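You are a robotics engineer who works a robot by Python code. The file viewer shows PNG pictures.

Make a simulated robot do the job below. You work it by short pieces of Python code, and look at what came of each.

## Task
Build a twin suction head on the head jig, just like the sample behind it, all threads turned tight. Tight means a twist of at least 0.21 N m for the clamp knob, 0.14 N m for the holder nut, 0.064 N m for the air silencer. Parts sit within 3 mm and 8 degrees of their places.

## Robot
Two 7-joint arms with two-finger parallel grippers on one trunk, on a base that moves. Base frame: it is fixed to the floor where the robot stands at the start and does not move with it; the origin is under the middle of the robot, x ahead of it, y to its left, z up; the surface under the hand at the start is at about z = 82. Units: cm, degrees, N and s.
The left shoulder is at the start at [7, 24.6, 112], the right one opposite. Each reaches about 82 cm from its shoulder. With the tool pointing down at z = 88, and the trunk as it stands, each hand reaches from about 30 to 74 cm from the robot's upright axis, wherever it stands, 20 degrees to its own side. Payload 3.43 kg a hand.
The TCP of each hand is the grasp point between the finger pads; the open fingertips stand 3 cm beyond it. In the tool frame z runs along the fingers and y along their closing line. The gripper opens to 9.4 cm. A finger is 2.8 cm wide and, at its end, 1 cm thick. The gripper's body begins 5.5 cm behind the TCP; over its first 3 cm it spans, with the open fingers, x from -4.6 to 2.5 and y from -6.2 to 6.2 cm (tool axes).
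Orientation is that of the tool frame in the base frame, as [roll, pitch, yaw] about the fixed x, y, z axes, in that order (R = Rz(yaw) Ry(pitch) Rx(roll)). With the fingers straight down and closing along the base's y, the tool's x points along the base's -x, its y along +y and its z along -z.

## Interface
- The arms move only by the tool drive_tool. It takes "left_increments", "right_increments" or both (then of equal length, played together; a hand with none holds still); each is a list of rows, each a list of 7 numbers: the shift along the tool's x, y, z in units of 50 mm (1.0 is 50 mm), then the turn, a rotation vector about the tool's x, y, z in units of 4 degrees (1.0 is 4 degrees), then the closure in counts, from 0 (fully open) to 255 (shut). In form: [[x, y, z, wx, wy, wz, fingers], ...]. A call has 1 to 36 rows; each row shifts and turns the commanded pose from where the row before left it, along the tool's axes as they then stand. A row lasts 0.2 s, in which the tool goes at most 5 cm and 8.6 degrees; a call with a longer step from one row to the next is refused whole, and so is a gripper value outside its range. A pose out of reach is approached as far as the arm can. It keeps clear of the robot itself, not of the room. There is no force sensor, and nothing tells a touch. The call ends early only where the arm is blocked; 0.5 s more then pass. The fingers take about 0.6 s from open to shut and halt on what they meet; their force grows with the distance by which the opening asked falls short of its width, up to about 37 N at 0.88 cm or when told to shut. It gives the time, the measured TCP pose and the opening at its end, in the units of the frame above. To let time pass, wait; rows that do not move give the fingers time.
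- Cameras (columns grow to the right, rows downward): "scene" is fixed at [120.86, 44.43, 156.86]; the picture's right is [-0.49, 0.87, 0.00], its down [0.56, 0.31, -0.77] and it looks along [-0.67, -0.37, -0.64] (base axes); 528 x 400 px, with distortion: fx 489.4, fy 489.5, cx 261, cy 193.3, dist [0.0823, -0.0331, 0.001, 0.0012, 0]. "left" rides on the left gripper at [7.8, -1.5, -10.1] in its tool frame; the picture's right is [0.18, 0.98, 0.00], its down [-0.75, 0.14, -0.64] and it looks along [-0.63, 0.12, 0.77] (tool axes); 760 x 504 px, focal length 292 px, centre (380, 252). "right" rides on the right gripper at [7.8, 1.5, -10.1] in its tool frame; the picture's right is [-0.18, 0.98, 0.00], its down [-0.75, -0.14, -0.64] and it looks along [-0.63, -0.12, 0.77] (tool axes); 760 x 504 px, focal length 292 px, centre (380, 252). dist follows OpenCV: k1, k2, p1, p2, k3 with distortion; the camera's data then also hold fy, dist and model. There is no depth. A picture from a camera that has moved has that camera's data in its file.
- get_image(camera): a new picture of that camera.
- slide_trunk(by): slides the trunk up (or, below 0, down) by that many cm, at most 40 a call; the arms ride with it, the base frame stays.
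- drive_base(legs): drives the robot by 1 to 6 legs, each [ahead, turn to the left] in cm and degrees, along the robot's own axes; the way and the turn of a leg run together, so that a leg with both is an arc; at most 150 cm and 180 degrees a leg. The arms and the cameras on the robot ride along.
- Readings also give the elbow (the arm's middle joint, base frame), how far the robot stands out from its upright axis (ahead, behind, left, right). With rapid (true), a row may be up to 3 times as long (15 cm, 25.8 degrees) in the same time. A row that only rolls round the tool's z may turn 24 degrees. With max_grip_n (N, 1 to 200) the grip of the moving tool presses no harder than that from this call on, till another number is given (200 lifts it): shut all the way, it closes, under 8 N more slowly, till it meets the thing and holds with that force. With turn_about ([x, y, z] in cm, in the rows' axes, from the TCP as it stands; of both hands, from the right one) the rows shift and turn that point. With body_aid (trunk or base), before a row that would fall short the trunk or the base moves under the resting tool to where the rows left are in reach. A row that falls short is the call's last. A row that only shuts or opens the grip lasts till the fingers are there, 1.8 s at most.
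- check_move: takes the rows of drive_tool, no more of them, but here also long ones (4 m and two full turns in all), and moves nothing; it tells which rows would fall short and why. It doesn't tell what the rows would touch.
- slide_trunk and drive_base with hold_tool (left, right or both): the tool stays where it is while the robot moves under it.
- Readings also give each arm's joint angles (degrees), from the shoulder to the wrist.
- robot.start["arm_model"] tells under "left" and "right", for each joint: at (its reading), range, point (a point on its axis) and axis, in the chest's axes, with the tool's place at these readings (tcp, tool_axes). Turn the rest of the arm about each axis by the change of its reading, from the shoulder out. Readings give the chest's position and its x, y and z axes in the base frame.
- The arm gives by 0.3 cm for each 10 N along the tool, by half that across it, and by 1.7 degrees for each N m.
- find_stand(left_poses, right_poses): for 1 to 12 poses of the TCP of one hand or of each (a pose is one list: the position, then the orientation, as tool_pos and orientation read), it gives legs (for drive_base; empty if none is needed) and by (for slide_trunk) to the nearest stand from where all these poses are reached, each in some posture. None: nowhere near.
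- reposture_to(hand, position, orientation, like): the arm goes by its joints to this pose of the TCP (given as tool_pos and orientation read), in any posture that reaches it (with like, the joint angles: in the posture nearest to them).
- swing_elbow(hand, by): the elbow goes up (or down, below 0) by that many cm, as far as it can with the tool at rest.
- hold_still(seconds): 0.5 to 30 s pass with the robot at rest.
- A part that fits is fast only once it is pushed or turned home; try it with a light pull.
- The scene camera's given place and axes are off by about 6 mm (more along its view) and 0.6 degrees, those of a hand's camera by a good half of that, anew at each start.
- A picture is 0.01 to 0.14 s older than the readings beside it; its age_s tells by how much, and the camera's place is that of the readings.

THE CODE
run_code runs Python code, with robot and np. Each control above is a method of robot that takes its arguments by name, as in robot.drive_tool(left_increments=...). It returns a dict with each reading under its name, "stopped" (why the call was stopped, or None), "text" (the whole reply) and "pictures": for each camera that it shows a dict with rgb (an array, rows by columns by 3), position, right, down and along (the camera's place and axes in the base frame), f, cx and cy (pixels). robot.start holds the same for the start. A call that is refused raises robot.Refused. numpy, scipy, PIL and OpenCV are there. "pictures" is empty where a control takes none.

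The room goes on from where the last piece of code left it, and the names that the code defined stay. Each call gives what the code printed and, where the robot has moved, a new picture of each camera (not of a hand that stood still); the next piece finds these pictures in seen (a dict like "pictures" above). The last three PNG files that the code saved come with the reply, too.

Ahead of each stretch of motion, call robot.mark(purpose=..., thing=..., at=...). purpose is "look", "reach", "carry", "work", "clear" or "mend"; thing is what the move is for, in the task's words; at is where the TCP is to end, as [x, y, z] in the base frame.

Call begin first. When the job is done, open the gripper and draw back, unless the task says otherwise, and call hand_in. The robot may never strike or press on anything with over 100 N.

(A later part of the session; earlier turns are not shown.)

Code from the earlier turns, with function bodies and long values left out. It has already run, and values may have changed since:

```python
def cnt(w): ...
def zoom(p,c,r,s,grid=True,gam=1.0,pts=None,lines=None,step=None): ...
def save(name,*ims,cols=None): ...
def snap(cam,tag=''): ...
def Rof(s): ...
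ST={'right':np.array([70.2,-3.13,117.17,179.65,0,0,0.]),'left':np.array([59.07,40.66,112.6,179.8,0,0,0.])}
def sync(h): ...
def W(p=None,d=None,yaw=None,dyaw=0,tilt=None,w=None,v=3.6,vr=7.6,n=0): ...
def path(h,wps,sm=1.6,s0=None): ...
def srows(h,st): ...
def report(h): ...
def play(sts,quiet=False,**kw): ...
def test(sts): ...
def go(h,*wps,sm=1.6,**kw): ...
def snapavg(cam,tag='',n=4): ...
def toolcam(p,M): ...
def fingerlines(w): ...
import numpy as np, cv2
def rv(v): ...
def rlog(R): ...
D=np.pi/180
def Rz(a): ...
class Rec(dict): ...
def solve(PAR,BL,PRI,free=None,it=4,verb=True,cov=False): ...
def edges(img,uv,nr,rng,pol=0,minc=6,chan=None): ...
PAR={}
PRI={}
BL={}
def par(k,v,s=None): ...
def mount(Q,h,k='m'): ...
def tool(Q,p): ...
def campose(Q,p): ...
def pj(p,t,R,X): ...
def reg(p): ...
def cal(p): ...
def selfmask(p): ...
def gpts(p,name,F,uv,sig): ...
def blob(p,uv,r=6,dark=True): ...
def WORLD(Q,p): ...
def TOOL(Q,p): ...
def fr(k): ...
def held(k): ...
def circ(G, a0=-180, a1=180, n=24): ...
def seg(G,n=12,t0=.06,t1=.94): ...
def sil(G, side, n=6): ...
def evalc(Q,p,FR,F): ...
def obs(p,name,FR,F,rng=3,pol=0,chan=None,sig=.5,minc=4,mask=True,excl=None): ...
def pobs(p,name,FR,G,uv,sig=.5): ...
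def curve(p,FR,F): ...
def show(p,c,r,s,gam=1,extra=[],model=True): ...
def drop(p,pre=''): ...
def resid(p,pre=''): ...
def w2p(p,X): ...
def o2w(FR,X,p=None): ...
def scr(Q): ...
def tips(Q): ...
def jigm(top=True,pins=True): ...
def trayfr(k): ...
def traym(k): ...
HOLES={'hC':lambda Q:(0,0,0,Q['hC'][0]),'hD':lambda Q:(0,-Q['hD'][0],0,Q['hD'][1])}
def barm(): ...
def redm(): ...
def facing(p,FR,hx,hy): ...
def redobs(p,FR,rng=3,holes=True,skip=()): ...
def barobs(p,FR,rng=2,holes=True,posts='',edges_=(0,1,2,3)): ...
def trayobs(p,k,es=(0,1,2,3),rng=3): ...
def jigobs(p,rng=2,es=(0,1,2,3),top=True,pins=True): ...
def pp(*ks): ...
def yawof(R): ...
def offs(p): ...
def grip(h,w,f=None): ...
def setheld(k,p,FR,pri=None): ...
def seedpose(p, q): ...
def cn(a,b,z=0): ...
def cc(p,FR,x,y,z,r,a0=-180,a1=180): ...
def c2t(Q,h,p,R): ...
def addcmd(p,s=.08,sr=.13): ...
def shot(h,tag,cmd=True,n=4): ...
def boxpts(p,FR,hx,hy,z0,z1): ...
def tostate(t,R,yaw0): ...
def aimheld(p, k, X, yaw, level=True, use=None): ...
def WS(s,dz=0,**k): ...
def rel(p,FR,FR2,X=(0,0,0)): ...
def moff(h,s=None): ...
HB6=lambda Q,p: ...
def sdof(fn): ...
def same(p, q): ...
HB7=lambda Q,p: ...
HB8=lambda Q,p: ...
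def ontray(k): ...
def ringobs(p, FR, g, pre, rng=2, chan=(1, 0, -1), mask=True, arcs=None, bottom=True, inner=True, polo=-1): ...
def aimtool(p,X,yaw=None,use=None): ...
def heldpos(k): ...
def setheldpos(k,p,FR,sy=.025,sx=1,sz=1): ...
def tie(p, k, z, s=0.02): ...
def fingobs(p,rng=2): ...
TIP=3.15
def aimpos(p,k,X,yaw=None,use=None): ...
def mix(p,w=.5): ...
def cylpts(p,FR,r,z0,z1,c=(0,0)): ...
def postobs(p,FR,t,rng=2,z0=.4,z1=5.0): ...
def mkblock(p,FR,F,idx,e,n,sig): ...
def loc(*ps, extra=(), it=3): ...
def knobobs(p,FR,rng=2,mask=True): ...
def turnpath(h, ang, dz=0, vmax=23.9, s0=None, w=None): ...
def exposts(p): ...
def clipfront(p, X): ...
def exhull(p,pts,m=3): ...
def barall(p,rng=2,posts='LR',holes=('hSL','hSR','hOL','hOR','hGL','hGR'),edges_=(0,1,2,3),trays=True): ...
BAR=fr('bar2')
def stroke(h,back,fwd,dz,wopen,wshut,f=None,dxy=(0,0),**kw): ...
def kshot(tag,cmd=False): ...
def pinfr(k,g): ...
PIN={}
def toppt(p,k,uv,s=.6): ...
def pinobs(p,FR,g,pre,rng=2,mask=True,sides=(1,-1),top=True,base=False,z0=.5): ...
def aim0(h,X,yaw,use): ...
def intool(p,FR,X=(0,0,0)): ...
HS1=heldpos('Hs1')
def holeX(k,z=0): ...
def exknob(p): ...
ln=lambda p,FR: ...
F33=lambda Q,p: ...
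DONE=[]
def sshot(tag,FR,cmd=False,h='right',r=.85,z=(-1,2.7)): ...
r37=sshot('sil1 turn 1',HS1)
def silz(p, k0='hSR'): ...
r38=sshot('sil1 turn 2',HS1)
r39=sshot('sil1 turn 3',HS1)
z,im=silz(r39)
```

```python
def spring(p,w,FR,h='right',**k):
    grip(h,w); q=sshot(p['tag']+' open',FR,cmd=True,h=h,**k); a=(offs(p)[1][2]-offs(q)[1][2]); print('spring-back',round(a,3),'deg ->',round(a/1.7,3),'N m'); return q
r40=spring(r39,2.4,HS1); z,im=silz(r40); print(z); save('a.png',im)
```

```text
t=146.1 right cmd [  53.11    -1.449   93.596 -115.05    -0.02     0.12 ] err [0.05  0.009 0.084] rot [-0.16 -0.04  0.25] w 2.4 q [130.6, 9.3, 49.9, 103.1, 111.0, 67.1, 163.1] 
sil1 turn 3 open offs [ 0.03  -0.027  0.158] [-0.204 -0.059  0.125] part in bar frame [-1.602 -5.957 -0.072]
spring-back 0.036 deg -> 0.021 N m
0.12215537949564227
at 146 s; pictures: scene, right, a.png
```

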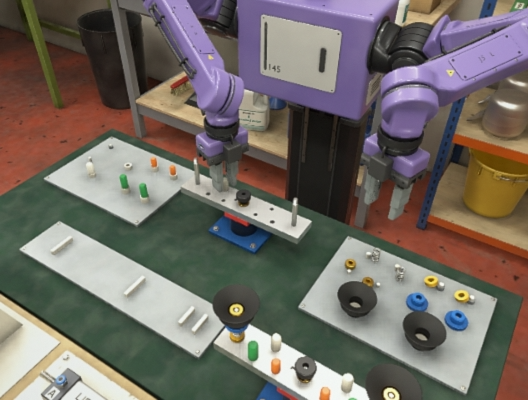

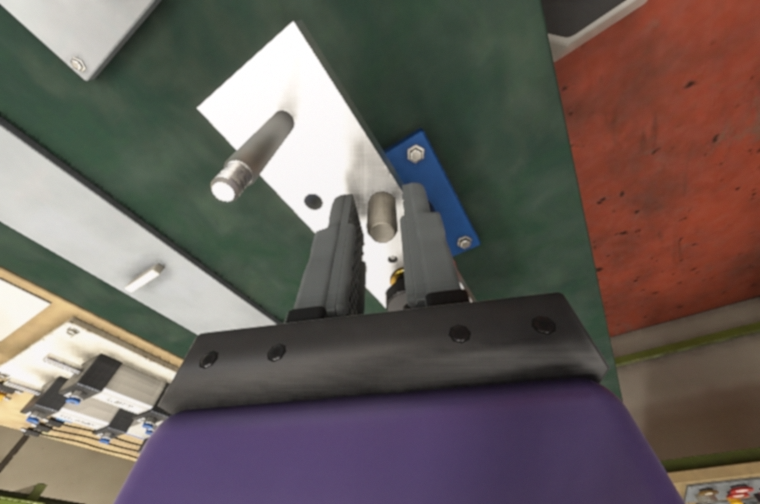

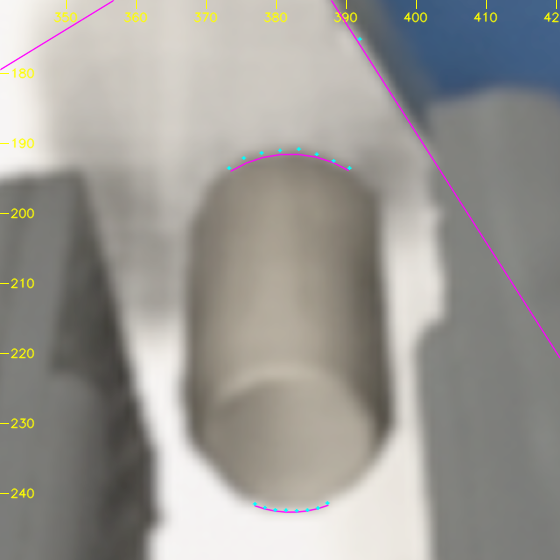

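```python
def stroke(h,back,fwd,dz,wopen,wshut,f=None,dxy=(0,0),slow=0,**kw):
    s=ST[h].copy(); a=[]
    if abs(s[6]-cnt(wopen))>1: s[6]=cnt(wopen); a.append(s[None].copy())
    b=turnpath(h,-back,0,s0=s); b[:,:2]+=np.linspace(0,1,len(b)+1)[1:,None]*np.array(dxy); a.append(b)
    s=b[-1].copy(); s[6]=cnt(wshut); a.append(s[None])
    if fwd: a.append(turnpath(h,fwd-slow,dz,s0=s))
    if slow:
        e=np.tile(a[-1][-1],(3,1)); e[:,3]-=slow*np.array([.5,.83,1]); a.append(e)
    return play({h:np.vstack(a)},**({'max_grip_n':f} if f else {}),**kw)
stroke('right',320,230,-0.04,2.4,0.6,f=16,dxy=(0,0.03),slow=16)
r41=sshot('sil1 turn 4',HS1); z,im=silz(r41); print(z)
r42=spring(r41,2.4,HS1); z,im2=silz(r42); print(z); save('a.png',im,im2)
```

```text
t=153.2 right cmd [ 53.11   -1.419  93.556 -25.05   -0.02    0.12 ] err [-0.05   0.159  0.224] rot [0.37 0.16 0.15] w 1.49 q [125.1, 13.8, 55.5, 103.5, 101.7, 72.6, 75.3] 
sil1 turn 4 offs [-0.041  0.018  0.207] [0.302 0.072 0.266] part in bar frame [-1.735 -5.847 -0.063]
0.12255484390843997
t=154.2 right cmd [ 53.11   -1.419  93.556 -25.05   -0.02    0.12 ] err [-0.1   -0.081  0.134] rot [ 0.15 -0.07 -0.05] w 2.38 q [125.3, 13.7, 55.5, 103.6, 101.6, 72.7, 75.6] 
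sil1 turn 4 open offs [-0.067 -0.136  0.178] [ 0.105 -0.032 -0.056] part in bar frame [-1.743 -6.017 -0.092]
spring-back 0.322 deg -> 0.189 N m
0.09347296588810128
at 154 s; pictures: scene, right, a.png
```

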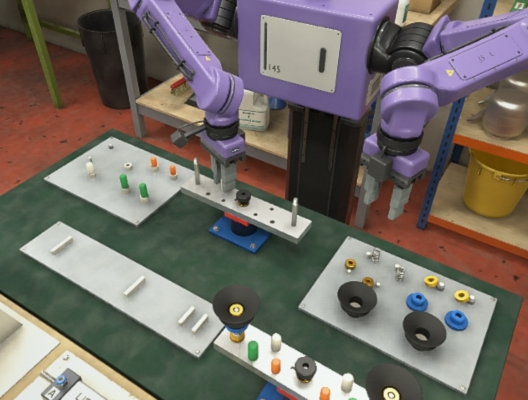

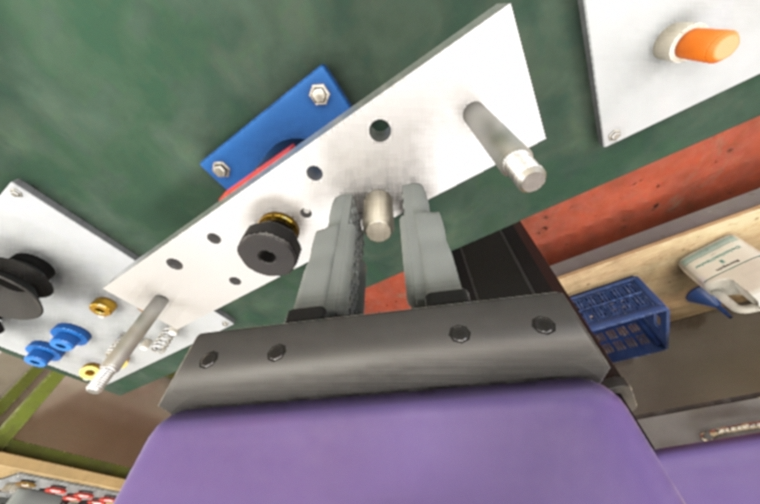

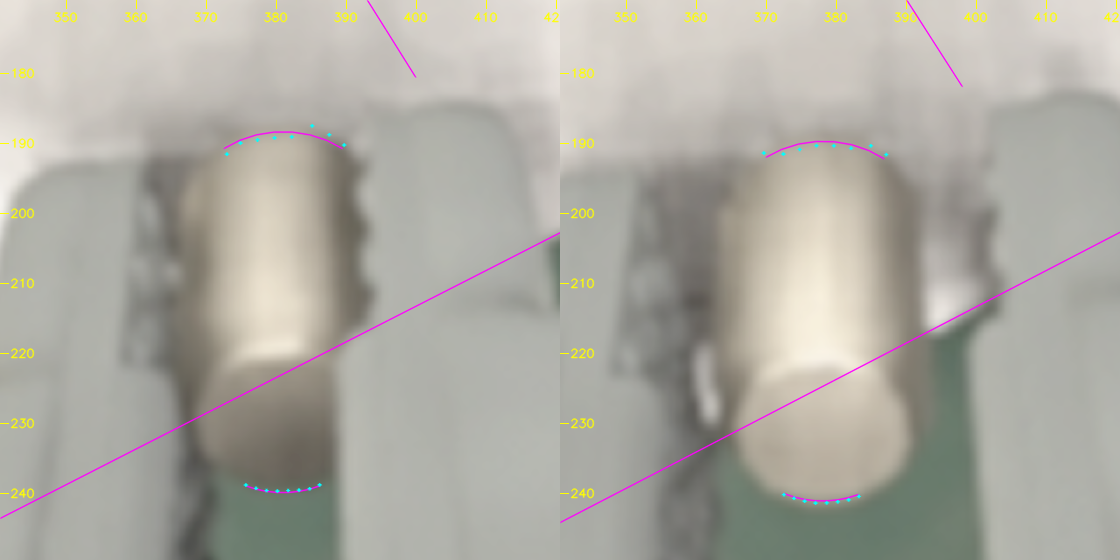

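```python
DONE.append(('hSR',.85,2.8))
def rise(h,z,**k): return W(p=[None,None,z],**k)
OT=(np.array([.09,-.04,.12]),np.array([.09,.1,.1]))
X=o2w(PIN['Ps2'][0],[0,0,1.6]); X[2]=PAR['tz'][0]+PAR['Gs'][1]+0.8+TIP
s=aim0('right',X,95,OT)
pr=path('right',[rise('right',100.8,v=3,dyaw=8),W(p=[54.5,-15,101.2],yaw=22,tilt=[0,0],w=2.9),W(p=s[:3]+[0,0,7],yaw=82),WS(s,3,v=2),WS(s,1,v=1.2),WS(s,v=.7)])
print(len(pr),test({'right':pr}))
robot.mark(purpose='reach',thing='air silencer',at=list(X))
play({'right':pr})
r43=shot('right','sil2 pre')
for rg in(4,2): trayobs(r43,'trayR',rng=rg); loc(r43)
print(offs(r43),intool(r43,PIN['Ps2'][0]))
pinobs(r43,*PIN['Ps2'],'Ps2',2,mask=False,top=(-180,180,24),base=True); loc(r43,extra=['Ps2','Gs']); print(offs(r43),intool(r43,PIN['Ps2'][0])); pp('Ps2','Gs')
save('a.png',show(r43,(381,215),45,7))
```

```text
23 every row is in reach
t=159.2 right cmd [ 57.595 -36.787  87.572  94.9    -0.09   -0.1  ] err [ 0.195 -0.133  0.048] rot [0.1 0.  0.1] w 2.87 q [131.6, 60.1, 29.4, 103.4, 84.1, 75.5, -87.2] 
(array([ 0.209, -0.073,  0.055]), array([ 0.13 , -0.024,  0.069])) [ 0.037 -0.131  3.885]
(array([ 0.184, -0.087,  0.064]), array([ 0.132, -0.104,  0.05 ])) [ 0.048 -0.101  3.904]
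Ps2 [ 57.688 -36.832  -0.124  -0.095] +- [0.008 0.008 0.237 0.199]
Gs [0.791 1.102 2.693 0.583 0.2  ] +- [0.003 0.017 0.02  0.004 0.05 ]
at 159 s; pictures: scene, right, a.png
```

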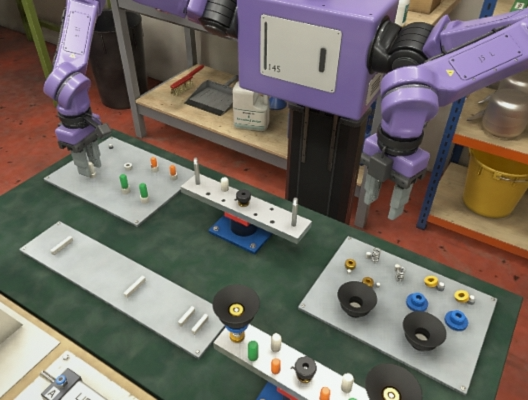

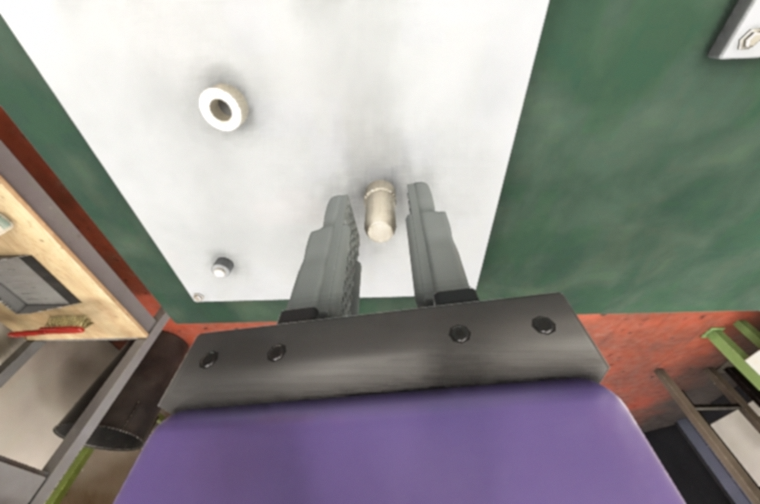

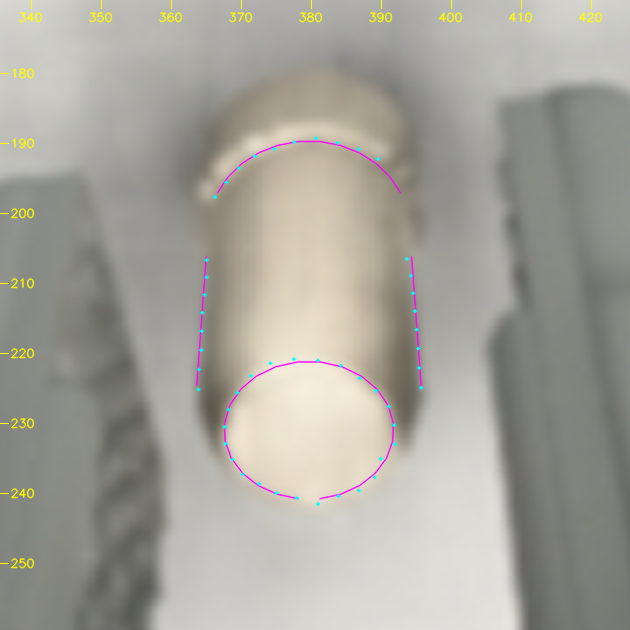

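```python
def centre(p,v,w,gain=.7):
    h=p['cam']; d=tool(PAR,p)[1]@np.array([v[0],v[1]+(.015 if h=='right' else 0),0])*gain
    if np.linalg.norm(d)>.03: go(h,W(d=d,w=w,n=1),sm=0.01,quiet=True)
centre(r43,intool(r43,PIN['Ps2'][0]),2.2)
grip('right',0.6,f=15)
r44=shot('right','sil2 gripped',cmd=False)
for rg in(3,2): trayobs(r44,'trayR',rng=rg); loc(r44)
v=intool(r44,PIN['Ps2'][0]); print(offs(r44),v)
v[1]=-0.015; par('Hs2',v,[.03,.02,.03]); HS2=heldpos('Hs2')
OJ=(np.array([.06,-.01,.13]),np.array([.02,-.12,.05]))
X=holeX('hSL',1.35); s=aimpos(r44,'Hs2',X,205,use=OJ); print(X,s)
pr=path('right',[W(d=[0,0,1.6],v=1.0),W(d=[0,0,4],v=3,dyaw=5),W(p=[54.5,-15,102.5],yaw=148),W(p=s[:3]*[1,1,0]+[0,-3,102],yaw=194),WS(s,2.5),WS(s,1.2,v=1.2),WS(s,v=.55)])
print(len(pr),test({'right':pr}))
robot.mark(purpose='carry',thing='air silencer',at=list(s[:3]))
play({'right':pr})
r45=sshot('sil2 over hole',HS2,cmd=True); l18=shot('left','side view',cmd=False)
for rg in(3,2): trayobs(l18,'trayL',rng=rg); jigobs(l18,rg,pins=False,top=False,es=(0,)); postobs(l18,BAR,'L',rg); barobs(l18,BAR,rg,edges_=(1,),holes=False); loc(l18)
F45=lambda Q,p:HS2(Q,r45)
save('a.png',zoom(r45,(381,205),45,7,lines=ln(r45,HS2)),zoom(l18,(115,205),(45,45),7,lines=ln(l18,F45)+[cc(l18,BAR,-1.6,5.9,0,.425)]))
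```

```text
t=160.8 right cmd [ 57.532 -36.759  87.571  94.9    -0.09   -0.1  ] err [ 0.178 -0.001  0.119] rot [0.1 0.  0.1] w 1.48 q [131.7, 60.1, 29.4, 103.6, 84.0, 75.5, -87.0] 
(array([ 0.197, -0.017,  0.075]), array([ 0.118, -0.066,  0.087])) [-0.053 -0.057  3.915]
[53.86  10.365 91.081] [ 53.746  10.366  94.865 204.95   -0.02    0.12 ]
23 every row is in reach
t=165.8 right cmd [ 53.746  10.366  94.865 204.95   -0.02    0.12 ] err [-0.156 -0.036  0.165] rot [ 0.02 -0.12  0.25] w 1.48 q [117.5, -4.9, 64.3, 81.5, 99.7, 82.6, -155.3] 
sil2 over hole offs [-0.09  -0.071  0.16 ] [-0.017 -0.16   0.294] part in bar frame [-1.744  5.828  1.38 ]
at 166 s; pictures: scene, right, a.png
```

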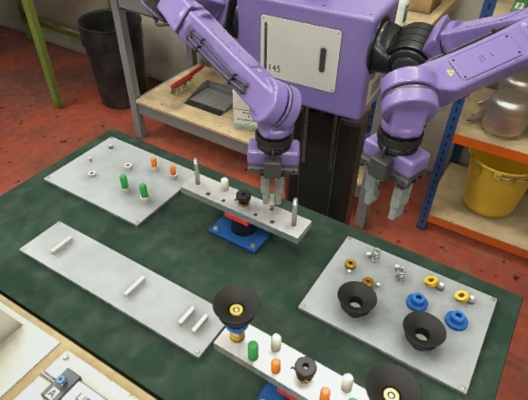

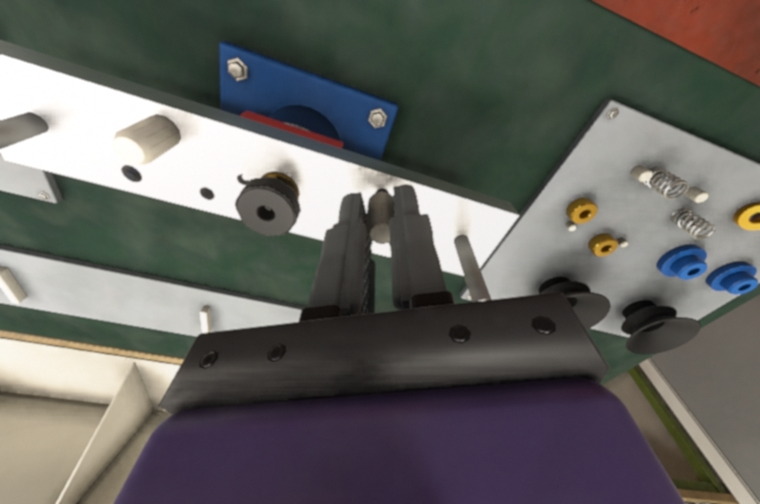

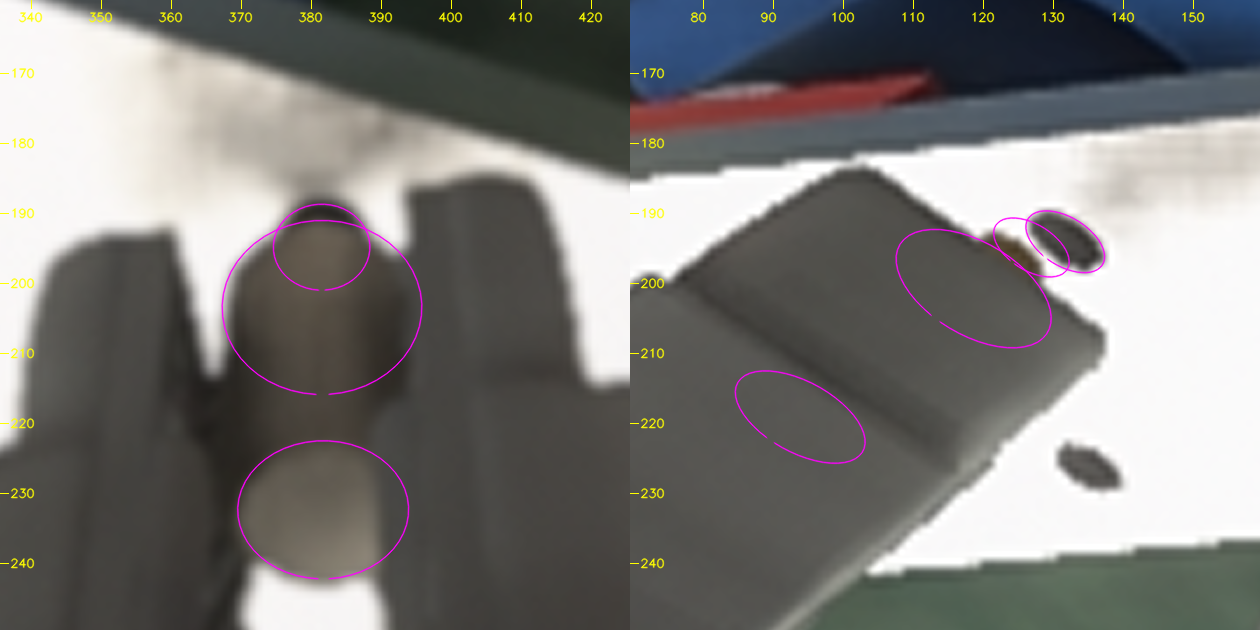

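```python
s=aimpos(r45,'Hs2',holeX('hSL',0.8),use=(np.array([-.06,-.01,.2]),offs(r45)[1]*.7))
go('right',WS(s,v=0.3),sm=1)
r46=sshot('sil2 near hole',HS2,cmd=True)
s=aimpos(r46,'Hs2',holeX('hSL',0.24)); s[3:6]=ST['right'][3:6]; print(s)
robot.mark(purpose='work',thing='air silencer',at=list(s[:3]))
go('right',WS(s,0.42,v=.3,n=1),WS(s,v=0.3),sm=1)
r47=sshot('sil2 in hole',HS2)
save('a.png',zoom(r47,(381,205),45,7,lines=ln(r47,HS2),gam=.7))
```

```text
t=166.8 right cmd [ 53.865  10.366  94.245 204.95    0.012   0.112] err [-0.125 -0.046  0.045] rot [-0.01 -0.11  0.25] w 1.48 q [116.9, -5.1, 64.0, 81.3, 99.4, 82.1, -155.1] 
sil2 near hole offs [-0.102 -0.073  0.181] [-0.086 -0.128  0.265] part in bar frame [-1.636  5.829  0.781]
[ 53.906  10.429  93.705 204.95    0.012   0.112]
t=167.9 right cmd [ 53.906  10.429  93.705 204.95    0.012   0.112] err [-0.116  0.051  0.155] rot [-0.05 -0.02  0.25] w 1.48 q [116.3, -5.4, 63.7, 81.0, 99.3, 81.7, -154.9] 
sil2 in hole offs [-0.073 -0.071  0.226] [-0.059 -0.102  0.284] part in bar frame [-1.573  5.901  0.285]
at 168 s; pictures: scene, right, a.png
```

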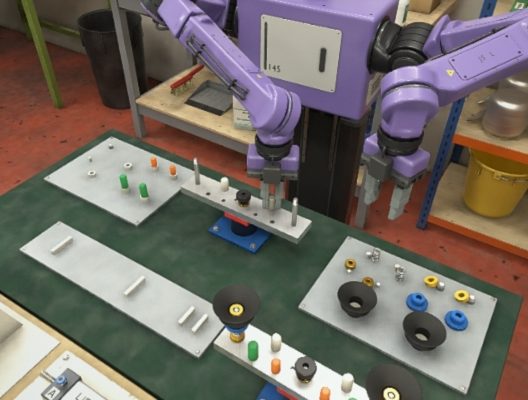

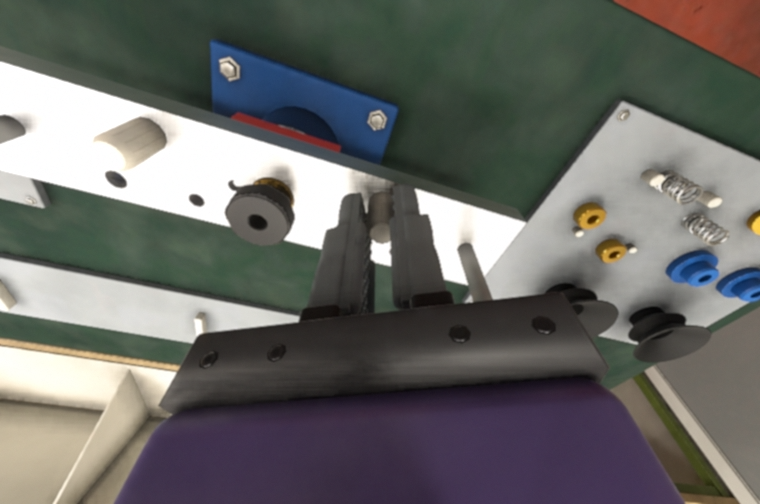

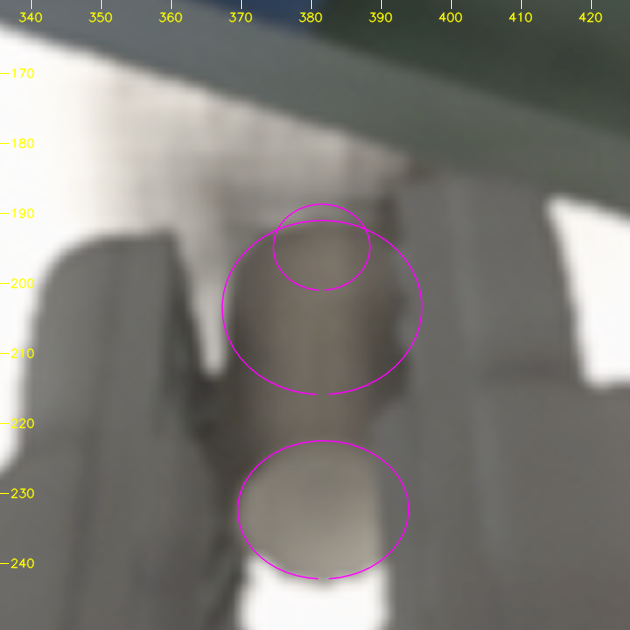

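```python
play({'right':turnpath('right',320,-0.14)})
r48=sshot('sil2 turn 1',HS2); z,im=silz(r48,'hSL'); print(z); save('a.png',im)
```

```text
t=171.6 right cmd [  53.906   10.429   93.565 -115.05     0.012    0.112] err [-0.146  0.001  0.475] rot [-0.01 -0.34 -0.05] w 1.46 q [131.9, -16.2, 46.7, 81.2, 132.0, 67.2, 157.2] 
sil2 turn 1 offs [-0.07  -0.088  0.265] [-0.012 -0.25   0.025] part in bar frame [-1.579  5.919  0.184]
0.28746340179491353
at 172 s; pictures: scene, right, a.png
```

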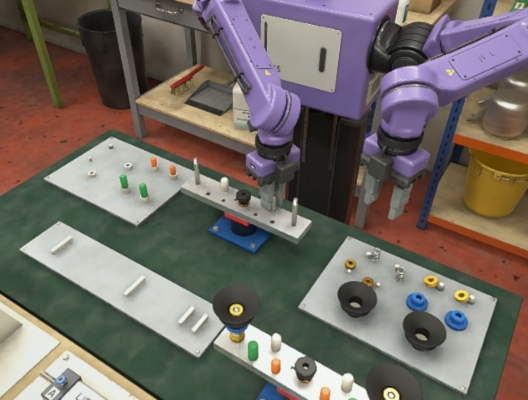

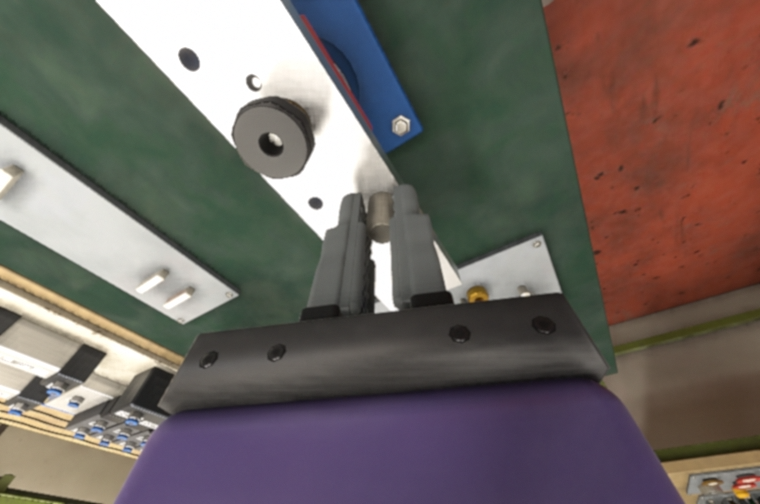

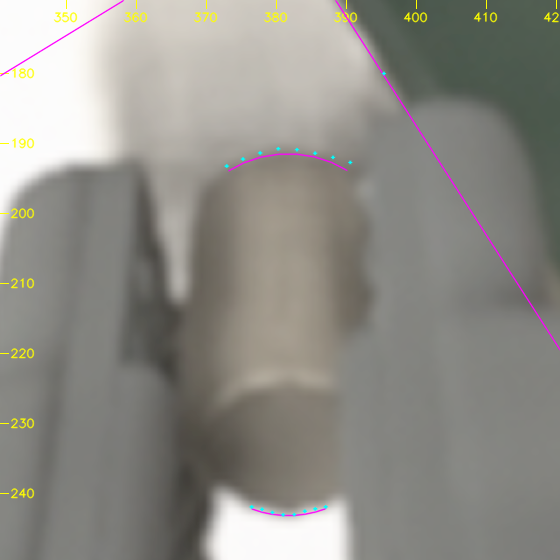

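```python
stroke('right',322,315,-0.06,2.4,0.6,f=15)
r49=sshot('sil2 turn 2',HS2); z,im=silz(r49,'hSL'); print(z)
stroke('right',315,315,-0.09,2.4,0.6,f=15)
r50=sshot('sil2 turn 3',HS2); z,im2=silz(r50,'hSL'); print(z)
r51=spring(r50,2.4,HS2); print(silz(r51,'hSL')[0]); save('a.png',im,im2)
```

```text
t=179.7 right cmd [  53.906   10.429   93.505 -108.05     0.012    0.112] err [-0.076 -0.009  0.205] rot [ 0.21 -0.08 -0.05] w 1.51 q [130.5, -14.7, 48.2, 81.3, 129.0, 68.0, 151.2] 
sil2 turn 2 offs [-0.042 -0.056  0.132] [ 0.275 -0.056  0.081] part in bar frame [-1.573  5.976 -0.008]
0.19786971189773314
t=187.8 right cmd [  53.906   10.429   93.415 -108.05     0.012    0.112] err [-0.006  0.001  0.055] rot [ 0.24 -0.3  -0.35] w 1.46 q [130.0, -14.4, 48.6, 81.4, 127.9, 67.9, 152.2] 
sil2 turn 3 offs [-0.038 -0.021  0.162] [ 0.323 -0.219 -0.167] part in bar frame [-1.559  6.014 -0.068]
0.11114879144048852
t=188.3 right cmd [  53.906   10.429   93.415 -108.05     0.012    0.112] err [-0.086 -0.179  0.165] rot [ 0.18 -0.17 -0.05] w 2.39 q [130.0, -14.3, 48.6, 81.6, 127.8, 67.8, 151.9] 
sil2 turn 3 open offs [-0.052 -0.185  0.166] [ 0.269 -0.219  0.081] part in bar frame [-1.564  5.847 -0.064]
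spring-back -0.248 deg -> -0.146 N m
0.13922364257808562
at 188 s; pictures: scene, right, a.png
```

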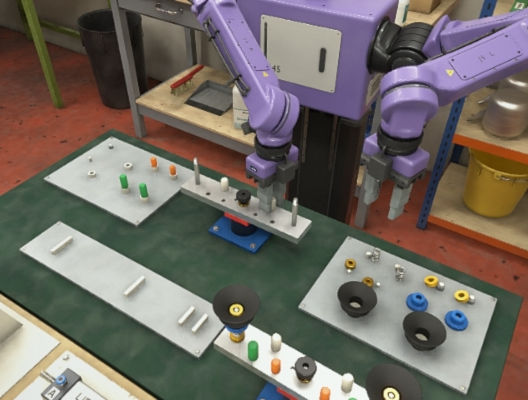

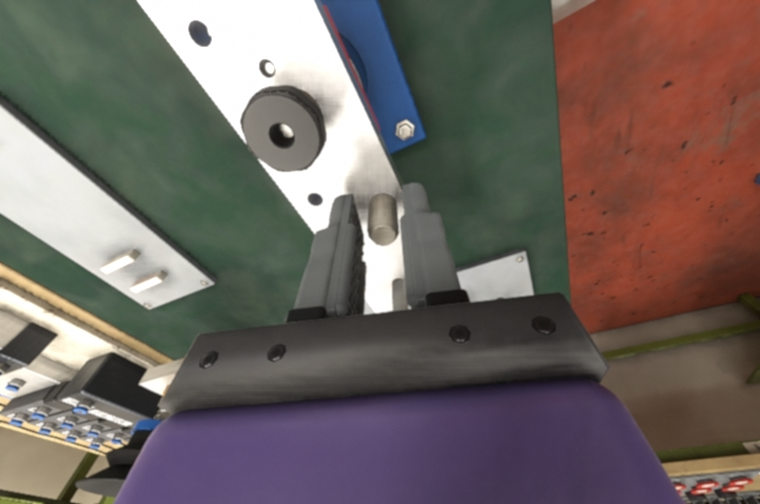

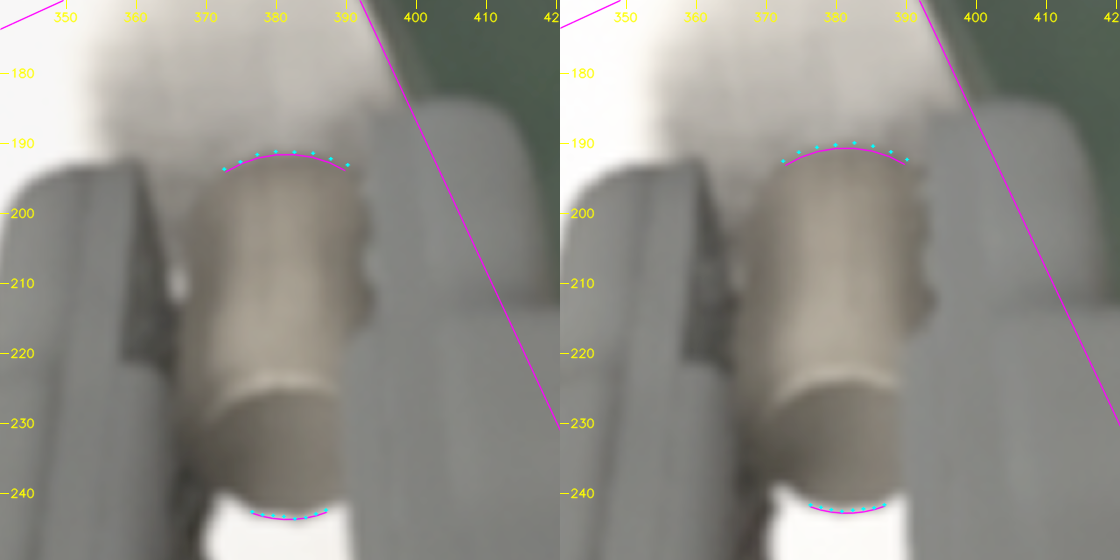

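```python
stroke('right',315,105,0,2.4,0.6,f=22,dxy=(0,0.05))
r52=sshot('sil2 turn 4a',HS2); print(silz(r52,'hSL')[0])
play({'right':turnpath('right',105,0)})
r53=sshot('sil2 turn 4b',HS2); print(silz(r53,'hSL')[0])
```

```text
t=194.0 right cmd [ 53.906  10.479  93.415 101.95    0.012   0.112] err [-0.086 -0.189  0.125] rot [-0.11 -0.13 -0.25] w 1.47 q [117.4, -6.1, 62.1, 81.1, 101.6, 80.0, -51.5] 
sil2 turn 4a offs [-0.026 -0.148  0.135] [-0.125 -0.228 -0.173] part in bar frame [-1.569  5.806 -0.096]
0.09000028687830715
t=195.8 right cmd [53.906 10.479 93.415 -3.05   0.012  0.112] err [-0.156 -0.109  0.115] rot [-0.    0.09  0.45] w 1.44 q [121.7, -8.6, 57.3, 81.1, 110.4, 75.4, 51.3] 
sil2 turn 4b offs [-0.028 -0.134  0.163] [0.035 0.127 0.48 ] part in bar frame [-1.649  5.898 -0.067]
-0.03604964895624305
at 196 s; pictures: scene, right
```

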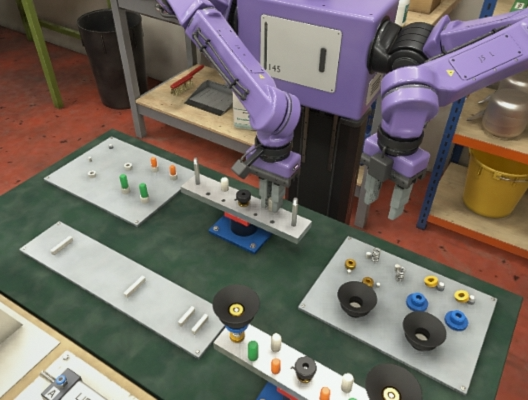

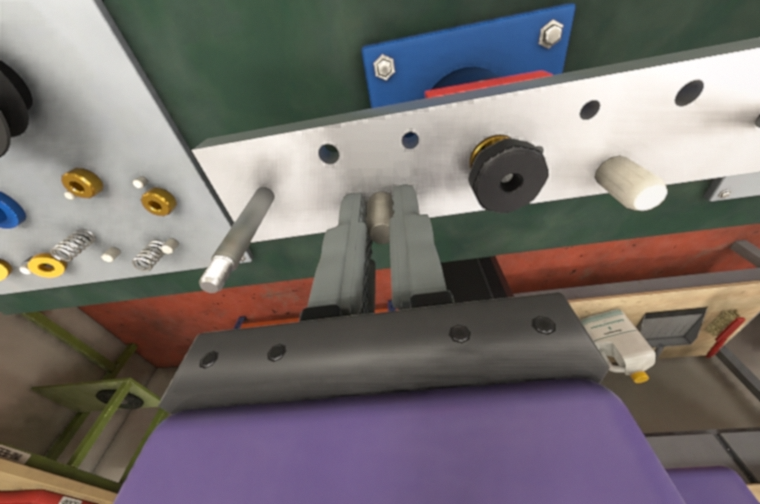

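```python
robot.mark(purpose='clear',thing='air silencer',at=list(ST['right'][:3]))
r54=spring(r53,2.4,HS2)
DONE.append(('hSL',.85,2.8))
def clearance(c,yawb,wopen,ztip,obst):
    # fingers as boxes, in the bar frame; obst: (x,y,r,height)
    ux=np.array([np.cos(yawb*D),np.sin(yawb*D)]); uy=np.array([ux[1],-ux[0]]); m=9
    for x,y,r,hh in obst:
        d=np.array([x,y])-c; a,b=abs(d@ux),abs(d@uy)
        for hx,hy,z0 in((1.4,wopen/2+1.05,0),(1.7,wopen/2+2.1,2.2),(2.6,wopen/2+2.6,6.8)):
            if hh>ztip+z0: m=min(m,np.hypot(max(a-hx,0),max(b-hy,0))-r)
    return m
OB=[(0,0,1.63,2.6),(-1.6,5.9,.8,2.7),(-1.6,-5.9,.8,2.7),(0,12,.5,6.8),(0,-12,.5,6.8)]
for nm,c,w,zt,ob in(('OL',(1.6,4),2.1,.6,OB),('OR',(1.6,-4),2.1,.6,OB),('GL',(1.6,8),2.3,1.1,OB+[(1.6,4,.7,2.3)]),('GR',(1.6,-8),2.3,1.1,OB+[(1.6,-4,.7,2.3)])):
    print(nm,{y:round(clearance(np.array(c),y,w,zt,ob),2) for y in range(60,240,15)})
```

```text
t=196.3 right cmd [53.906 10.479 93.415 -3.05   0.012  0.112] err [-0.146 -0.099  0.095] rot [ 0.1   0.08 -0.05] w 2.35 q [121.6, -8.7, 57.3, 81.0, 110.5, 75.4, 51.8] 
sil2 turn 4b open offs [-0.016 -0.124  0.148] [ 0.061  0.138 -0.03 ] part in bar frame [-1.639  5.911 -0.083]
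spring-back 0.509 deg -> 0.3 N m
OL {60: np.float64(0.82), 75: np.float64(0.68), 90: np.float64(0.41), 105: np.float64(0.48), 120: np.float64(0.17), 135: np.float64(0.25), 150: np.float64(0.53), 165: np.float64(0.55), 180: np.float64(0.28), 195: np.float64(0.16), 210: np.float64(0.42), 225: np.float64(0.71)}
OR {60: np.float64(0.17), 75: np.float64(0.48), 90: np.float64(0.41), 105: np.float64(0.68), 120: np.float64(0.82), 135: np.float64(0.71), 150: np.float64(0.42), 165: np.float64(0.16), 180: np.float64(0.28), 195: np.float64(0.55), 210: np.float64(0.53), 225: np.float64(0.25)}
GL {60: np.float64(0.47), 75: np.float64(0.7), 90: np.float64(0.42), 105: np.float64(0.63), 120: np.float64(0.82), 135: np.float64(0.75), 150: np.float64(0.46), 165: np.float64(0.4), 180: np.float64(0.25), 195: np.float64(0.53), 210: np.float64(0.51), 225: np.float64(0.21)}
GR {60: np.float64(0.82), 75: np.float64(0.63), 90: np.float64(0.42), 105: np.float64(0.7), 120: np.float64(0.47), 135: np.float64(0.21), 150: np.float64(0.51), 165: np.float64(0.53), 180: np.float64(0.25), 195: np.float64(0.4), 210: np.float64(0.46), 225: np.float64(0.75)}
at 196 s; pictures: scene, right
```

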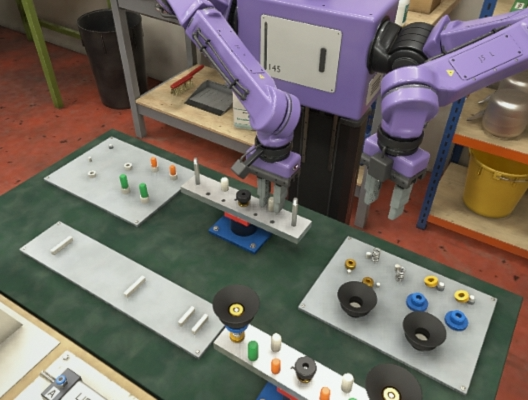

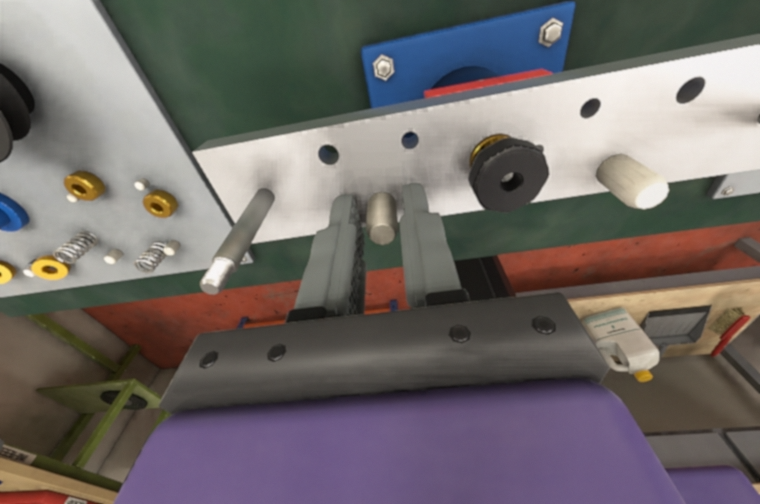

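```python
def pinpre(k,yaw,ztip,w,thing,use,via=True):
    FR,g=PIN[k]; X=o2w(FR,[0,0,1.3]); X[2]=PAR['tz'][0]+PAR[g][1]+ztip+TIP; s=aim0('right',X,yaw,use); c=ST['right']
    f=(c[1]+11.5)/(c[1]-s[1]); mid=c[:3]+(s[:3]-c[:3])*f; mid[2]=100.8
    pr=path('right',[rise('right',100.6,v=3),W(p=mid,yaw=c[3]+(yaw-c[3])*.65,tilt=[0,0],w=w),W(p=s[:3]+[0,0,5],yaw=yaw),WS(s,2.5,v=2),WS(s,.8,v=1.2),WS(s,v=.7)])
    t=test({'right':pr}); print(len(pr),t); assert t.startswith('every')
    robot.mark(purpose='reach',thing=thing,at=list(X)); play({'right':pr})
    p=shot('right',k+' pre')
    for rg in(4,2): trayobs(p,'trayR',rng=rg); loc(p)
    for rg in(3,2): pinobs(p,FR,g,k,rg,mask=False,top=(-180,180,24),base=True); loc(p,extra=[k,g])
    print(offs(p),intool(p,FR)); pp(k,g); save('a.png',show(p,(381,215),45,7)); return p
r55=pinpre('Po1',56.6,0.55,2.6,'orange pin',(np.array([.05,-.02,.14]),np.array([.1,.1,.05])))
```

```text
18 every row is in reach
t=200.3 right cmd [ 48.684 -19.256  87.765  56.55   -0.1    -0.1  ] err [-0.084 -0.054  0.195] rot [ 0.02 -0.21 -0.05] w 2.55 q [132.5, 43.8, 35.3, 127.6, 84.5, 65.6, -9.1] 
(array([ 0.081, -0.139,  0.215]), array([ 0.064, -0.102, -0.035])) [ 0.079 -0.115  3.778]
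Po1 [ 48.726 -19.269   0.048   0.404] +- [0.009 0.009 0.319 0.318]
Go [0.674 1.573 2.136 0.472 0.2  ] +- [0.003 0.007 0.011 0.007 0.05 ]
at 200 s; pictures: scene, right, a.png
```

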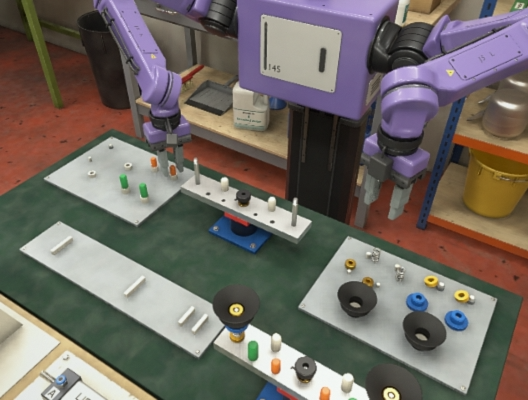

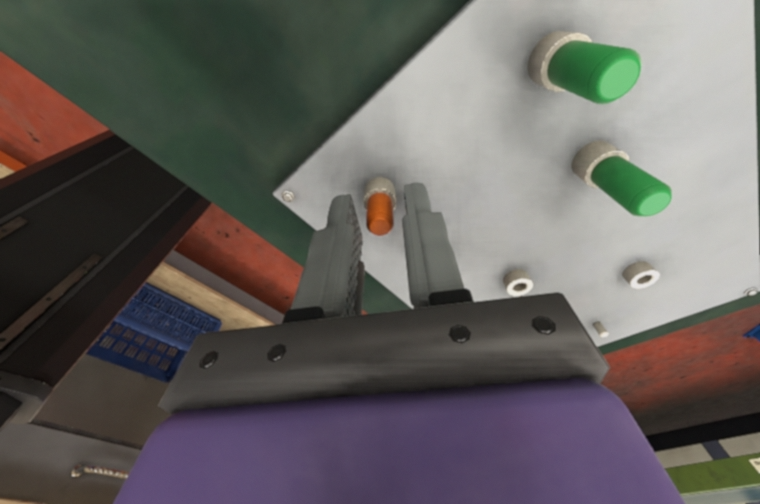

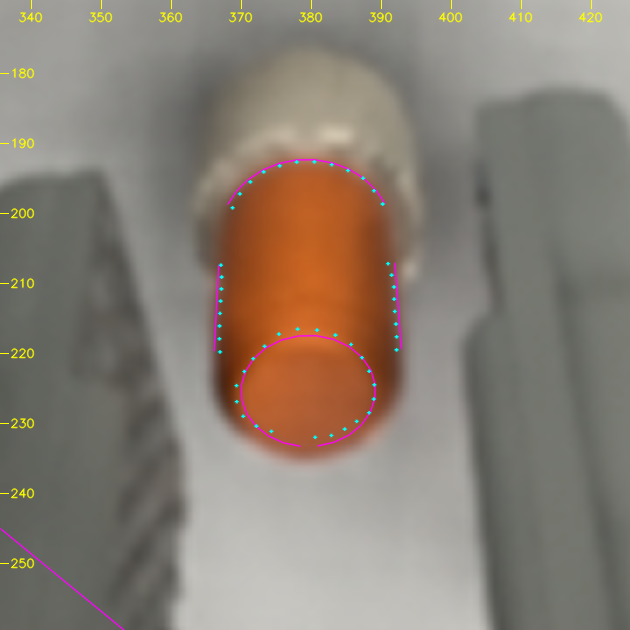

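```python
def pinpick(p,k,hole,yaw,thing,use,stem=1.5,f=200):
    FR,g=PIN[k]; r=PAR[g][0]; centre(p,intool(p,FR),2*r+.6)
    grip('right',0.2,f=f); q=shot('right',k+' gripped',cmd=False)
    for rg in(3,2): trayobs(q,'trayR',rng=rg); loc(q)
    v=intool(q,FR); print(offs(q),v); v[1]=-0.015; par('H'+k,v,[.03,.02,.03]); H=heldpos('H'+k)
    s=aimpos(q,'H'+k,holeX(hole,stem+.35),yaw,use=use); c=ST['right']; zt=97.1+stem+v[2]
    f1=(-12-c[1])/(s[1]-c[1]); m1=c[:3]+(s[:3]-c[:3])*f1; m1[2]=zt
    m2=s[:3].copy(); m2[2]=zt-(1.5 if s[1]>0 else 0); m2[1]-=1
    pr=path('right',[W(d=[0,0,2.1],v=1.0),W(d=[0,0,4],v=3),W(p=m1,yaw=c[3]+(yaw-c[3])*.6),W(p=m2,yaw=yaw),WS(s,2.5),WS(s,1.0,v=1.2),WS(s,v=.55)])
    t=test({'right':pr}); print(len(pr),t); assert t.startswith('every')
    robot.mark(purpose='carry',thing=thing,at=list(s[:3])); play({'right':pr})
    p2=sshot(k+' over hole',H,cmd=True,r=r+.05,z=(-1.5,PAR[g][2])); l=shot('left','side view',cmd=False)
    for rg in(3,2): trayobs(l,'trayL',rng=rg); jigobs(l,rg,pins=False,top=False,es=(0,)); barobs(l,BAR,rg,edges_=(1,),holes=False); loc(l)
    ln=lambda p,FR:[cc(p,FR,0,0,0,r),cc(p,FR,0,0,PAR[g][2],PAR[g][3]),cc(p,FR,0,0,-stem,HOLES[hole](PAR)[3]-.03)]
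    F2=lambda Q,p:H(Q,p2)
    save('a.png',zoom(q,(381,205),45,6,lines=ln(q,H)),zoom(p2,(381,205),45,6,lines=ln(p2,H)),zoom(l,w2p(l,holeX(hole,1.5)),(45,45),6,lines=ln(l,F2)+[cc(l,BAR,*HOLES[hole](PAR))]))
    return p2
r56=pinpick(r55,'Po1','hOL',56.6,'orange pin',(np.array([0,-.05,.15]),np.array([0,-.12,.05])))
```

```text
t=201.5 right cmd [ 48.656 -19.171  87.765  56.55   -0.1    -0.1  ] err [-0.056 -0.139  0.165] rot [ 0.02 -0.21 -0.05] w 1.25 q [132.4, 43.8, 35.3, 127.5, 84.5, 65.5, -9.1] 
(array([ 0.114, -0.214,  0.132]), array([ 0.005, -0.152, -0.073])) [ 0.069 -0.118  3.694]
18 every row is in reach
t=205.5 right cmd [56.918  8.264 95.121 56.55   0.     0.12 ] err [ 0.012 -0.034  0.209] rot [ 0.08 -0.18  0.05] w 1.25 q [119.7, -4.3, 59.0, 78.2, 105.7, 80.7, -13.4] 
Po1 over hole offs [ 0.061 -0.077  0.181] [ 0.195 -0.151  0.054] part in bar frame [1.663 3.989 1.881]
at 206 s; pictures: scene, right, a.png
```

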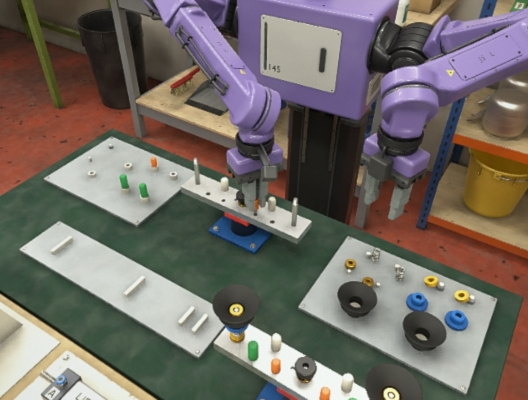

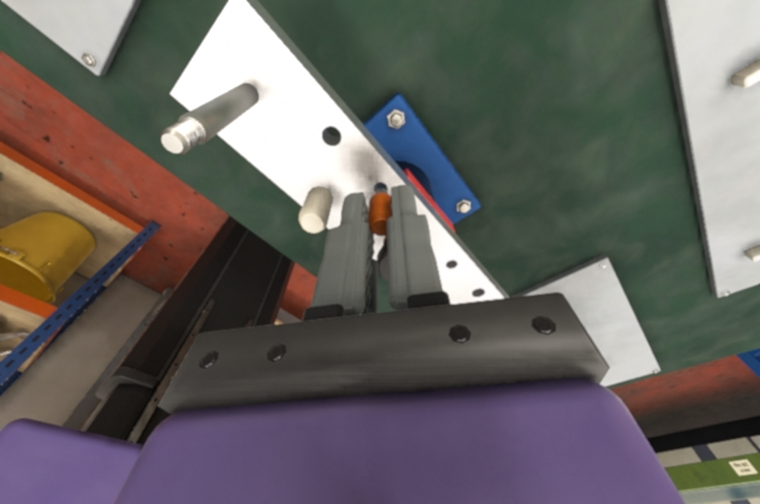

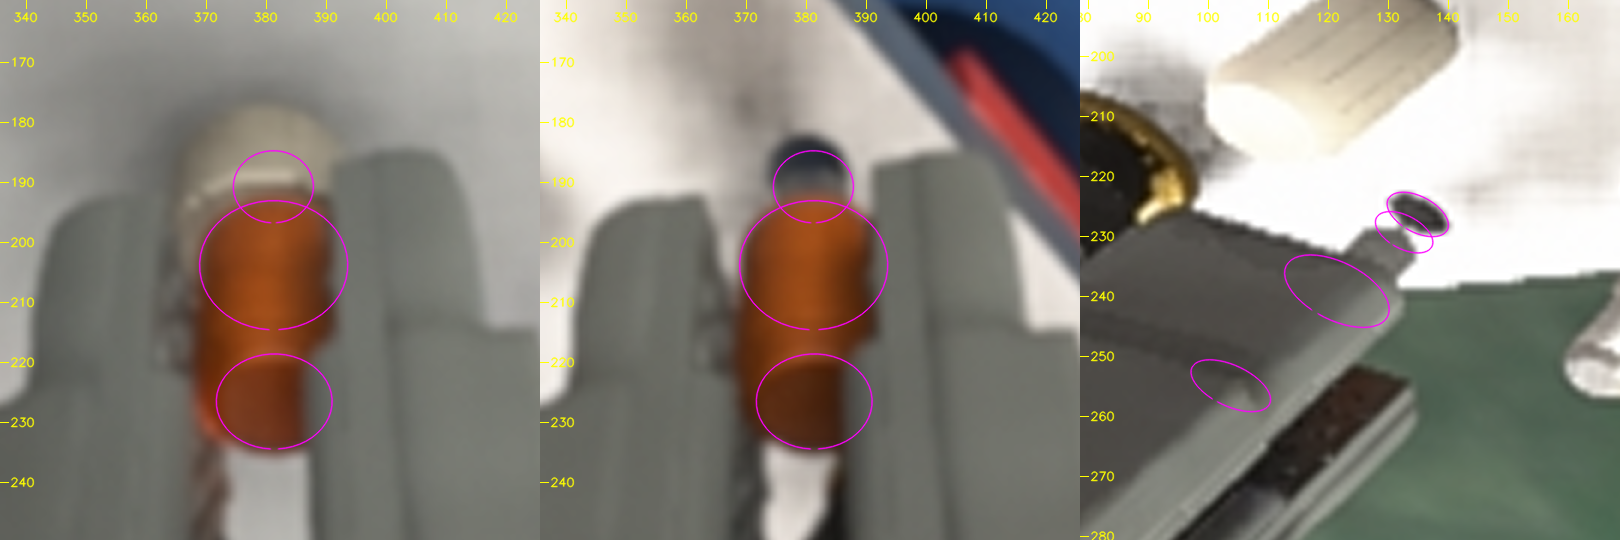

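```python
def pinin(p,k,hole,thing,stem,over=.3,use=None):
    g=PIN[k][1]; H=heldpos('H'+k); kw=dict(r=PAR[g][0]+.05,z=(-1.5,PAR[g][2]))
    s=aimpos(p,'H'+k,holeX(hole,stem+.12),use=use); s[3:6]=ST['right'][3:6]
    go('right',WS(s,v=0.35),sm=1); q=sshot(k+' near',H,cmd=True,**kw)
    s=aimpos(q,'H'+k,holeX(hole,-over)); s[3:6]=ST['right'][3:6]
    robot.mark(purpose='work',thing=thing,at=list(s[:3]+[0,0,over]))
    go('right',WS(s,over+stem,v=.3,n=1),WS(s,over+stem-.4,v=0.3),WS(s,v=0.45),sm=1); q2=sshot(k+' pushed',H,**kw)
    r=PAR[g][0]; ln=lambda p,FR:[cc(p,FR,0,0,0,r),cc(p,FR,0,0,PAR[g][2],PAR[g][3])]
    save('a.png',zoom(q,(381,205),45,7,lines=ln(q,H)),zoom(q2,(381,205),45,7,lines=ln(q2,H)))
    return q,q2
r57,r58=pinin(r56,'Po1','hOL','orange pin',1.25)
```

```text
t=206.7 right cmd [56.857  8.291 94.61  56.55   0.     0.12 ] err [ 0.053 -0.011  0.09 ] rot [ 0.03 -0.26 -0.05] w 1.25 q [119.2, -4.5, 58.9, 78.3, 105.5, 80.1, -12.8] 
Po1 near offs [ 0.052 -0.035  0.143] [ 0.178 -0.172 -0.004] part in bar frame [1.591 4.054 1.333]
t=208.1 right cmd [56.864  8.249 92.978 56.55   0.     0.12 ] err [-0.124 -0.089  0.522] rot [ 0.14 -0.45 -0.05] w 1.25 q [117.9, -4.7, 58.3, 78.6, 104.7, 78.5, -11.7] 
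Po1 pushed offs [ 0.04  -0.039  0.511] [ 0.189 -0.415  0.019] part in bar frame [1.606 4.008 0.069]
at 208 s; pictures: scene, right, a.png
```

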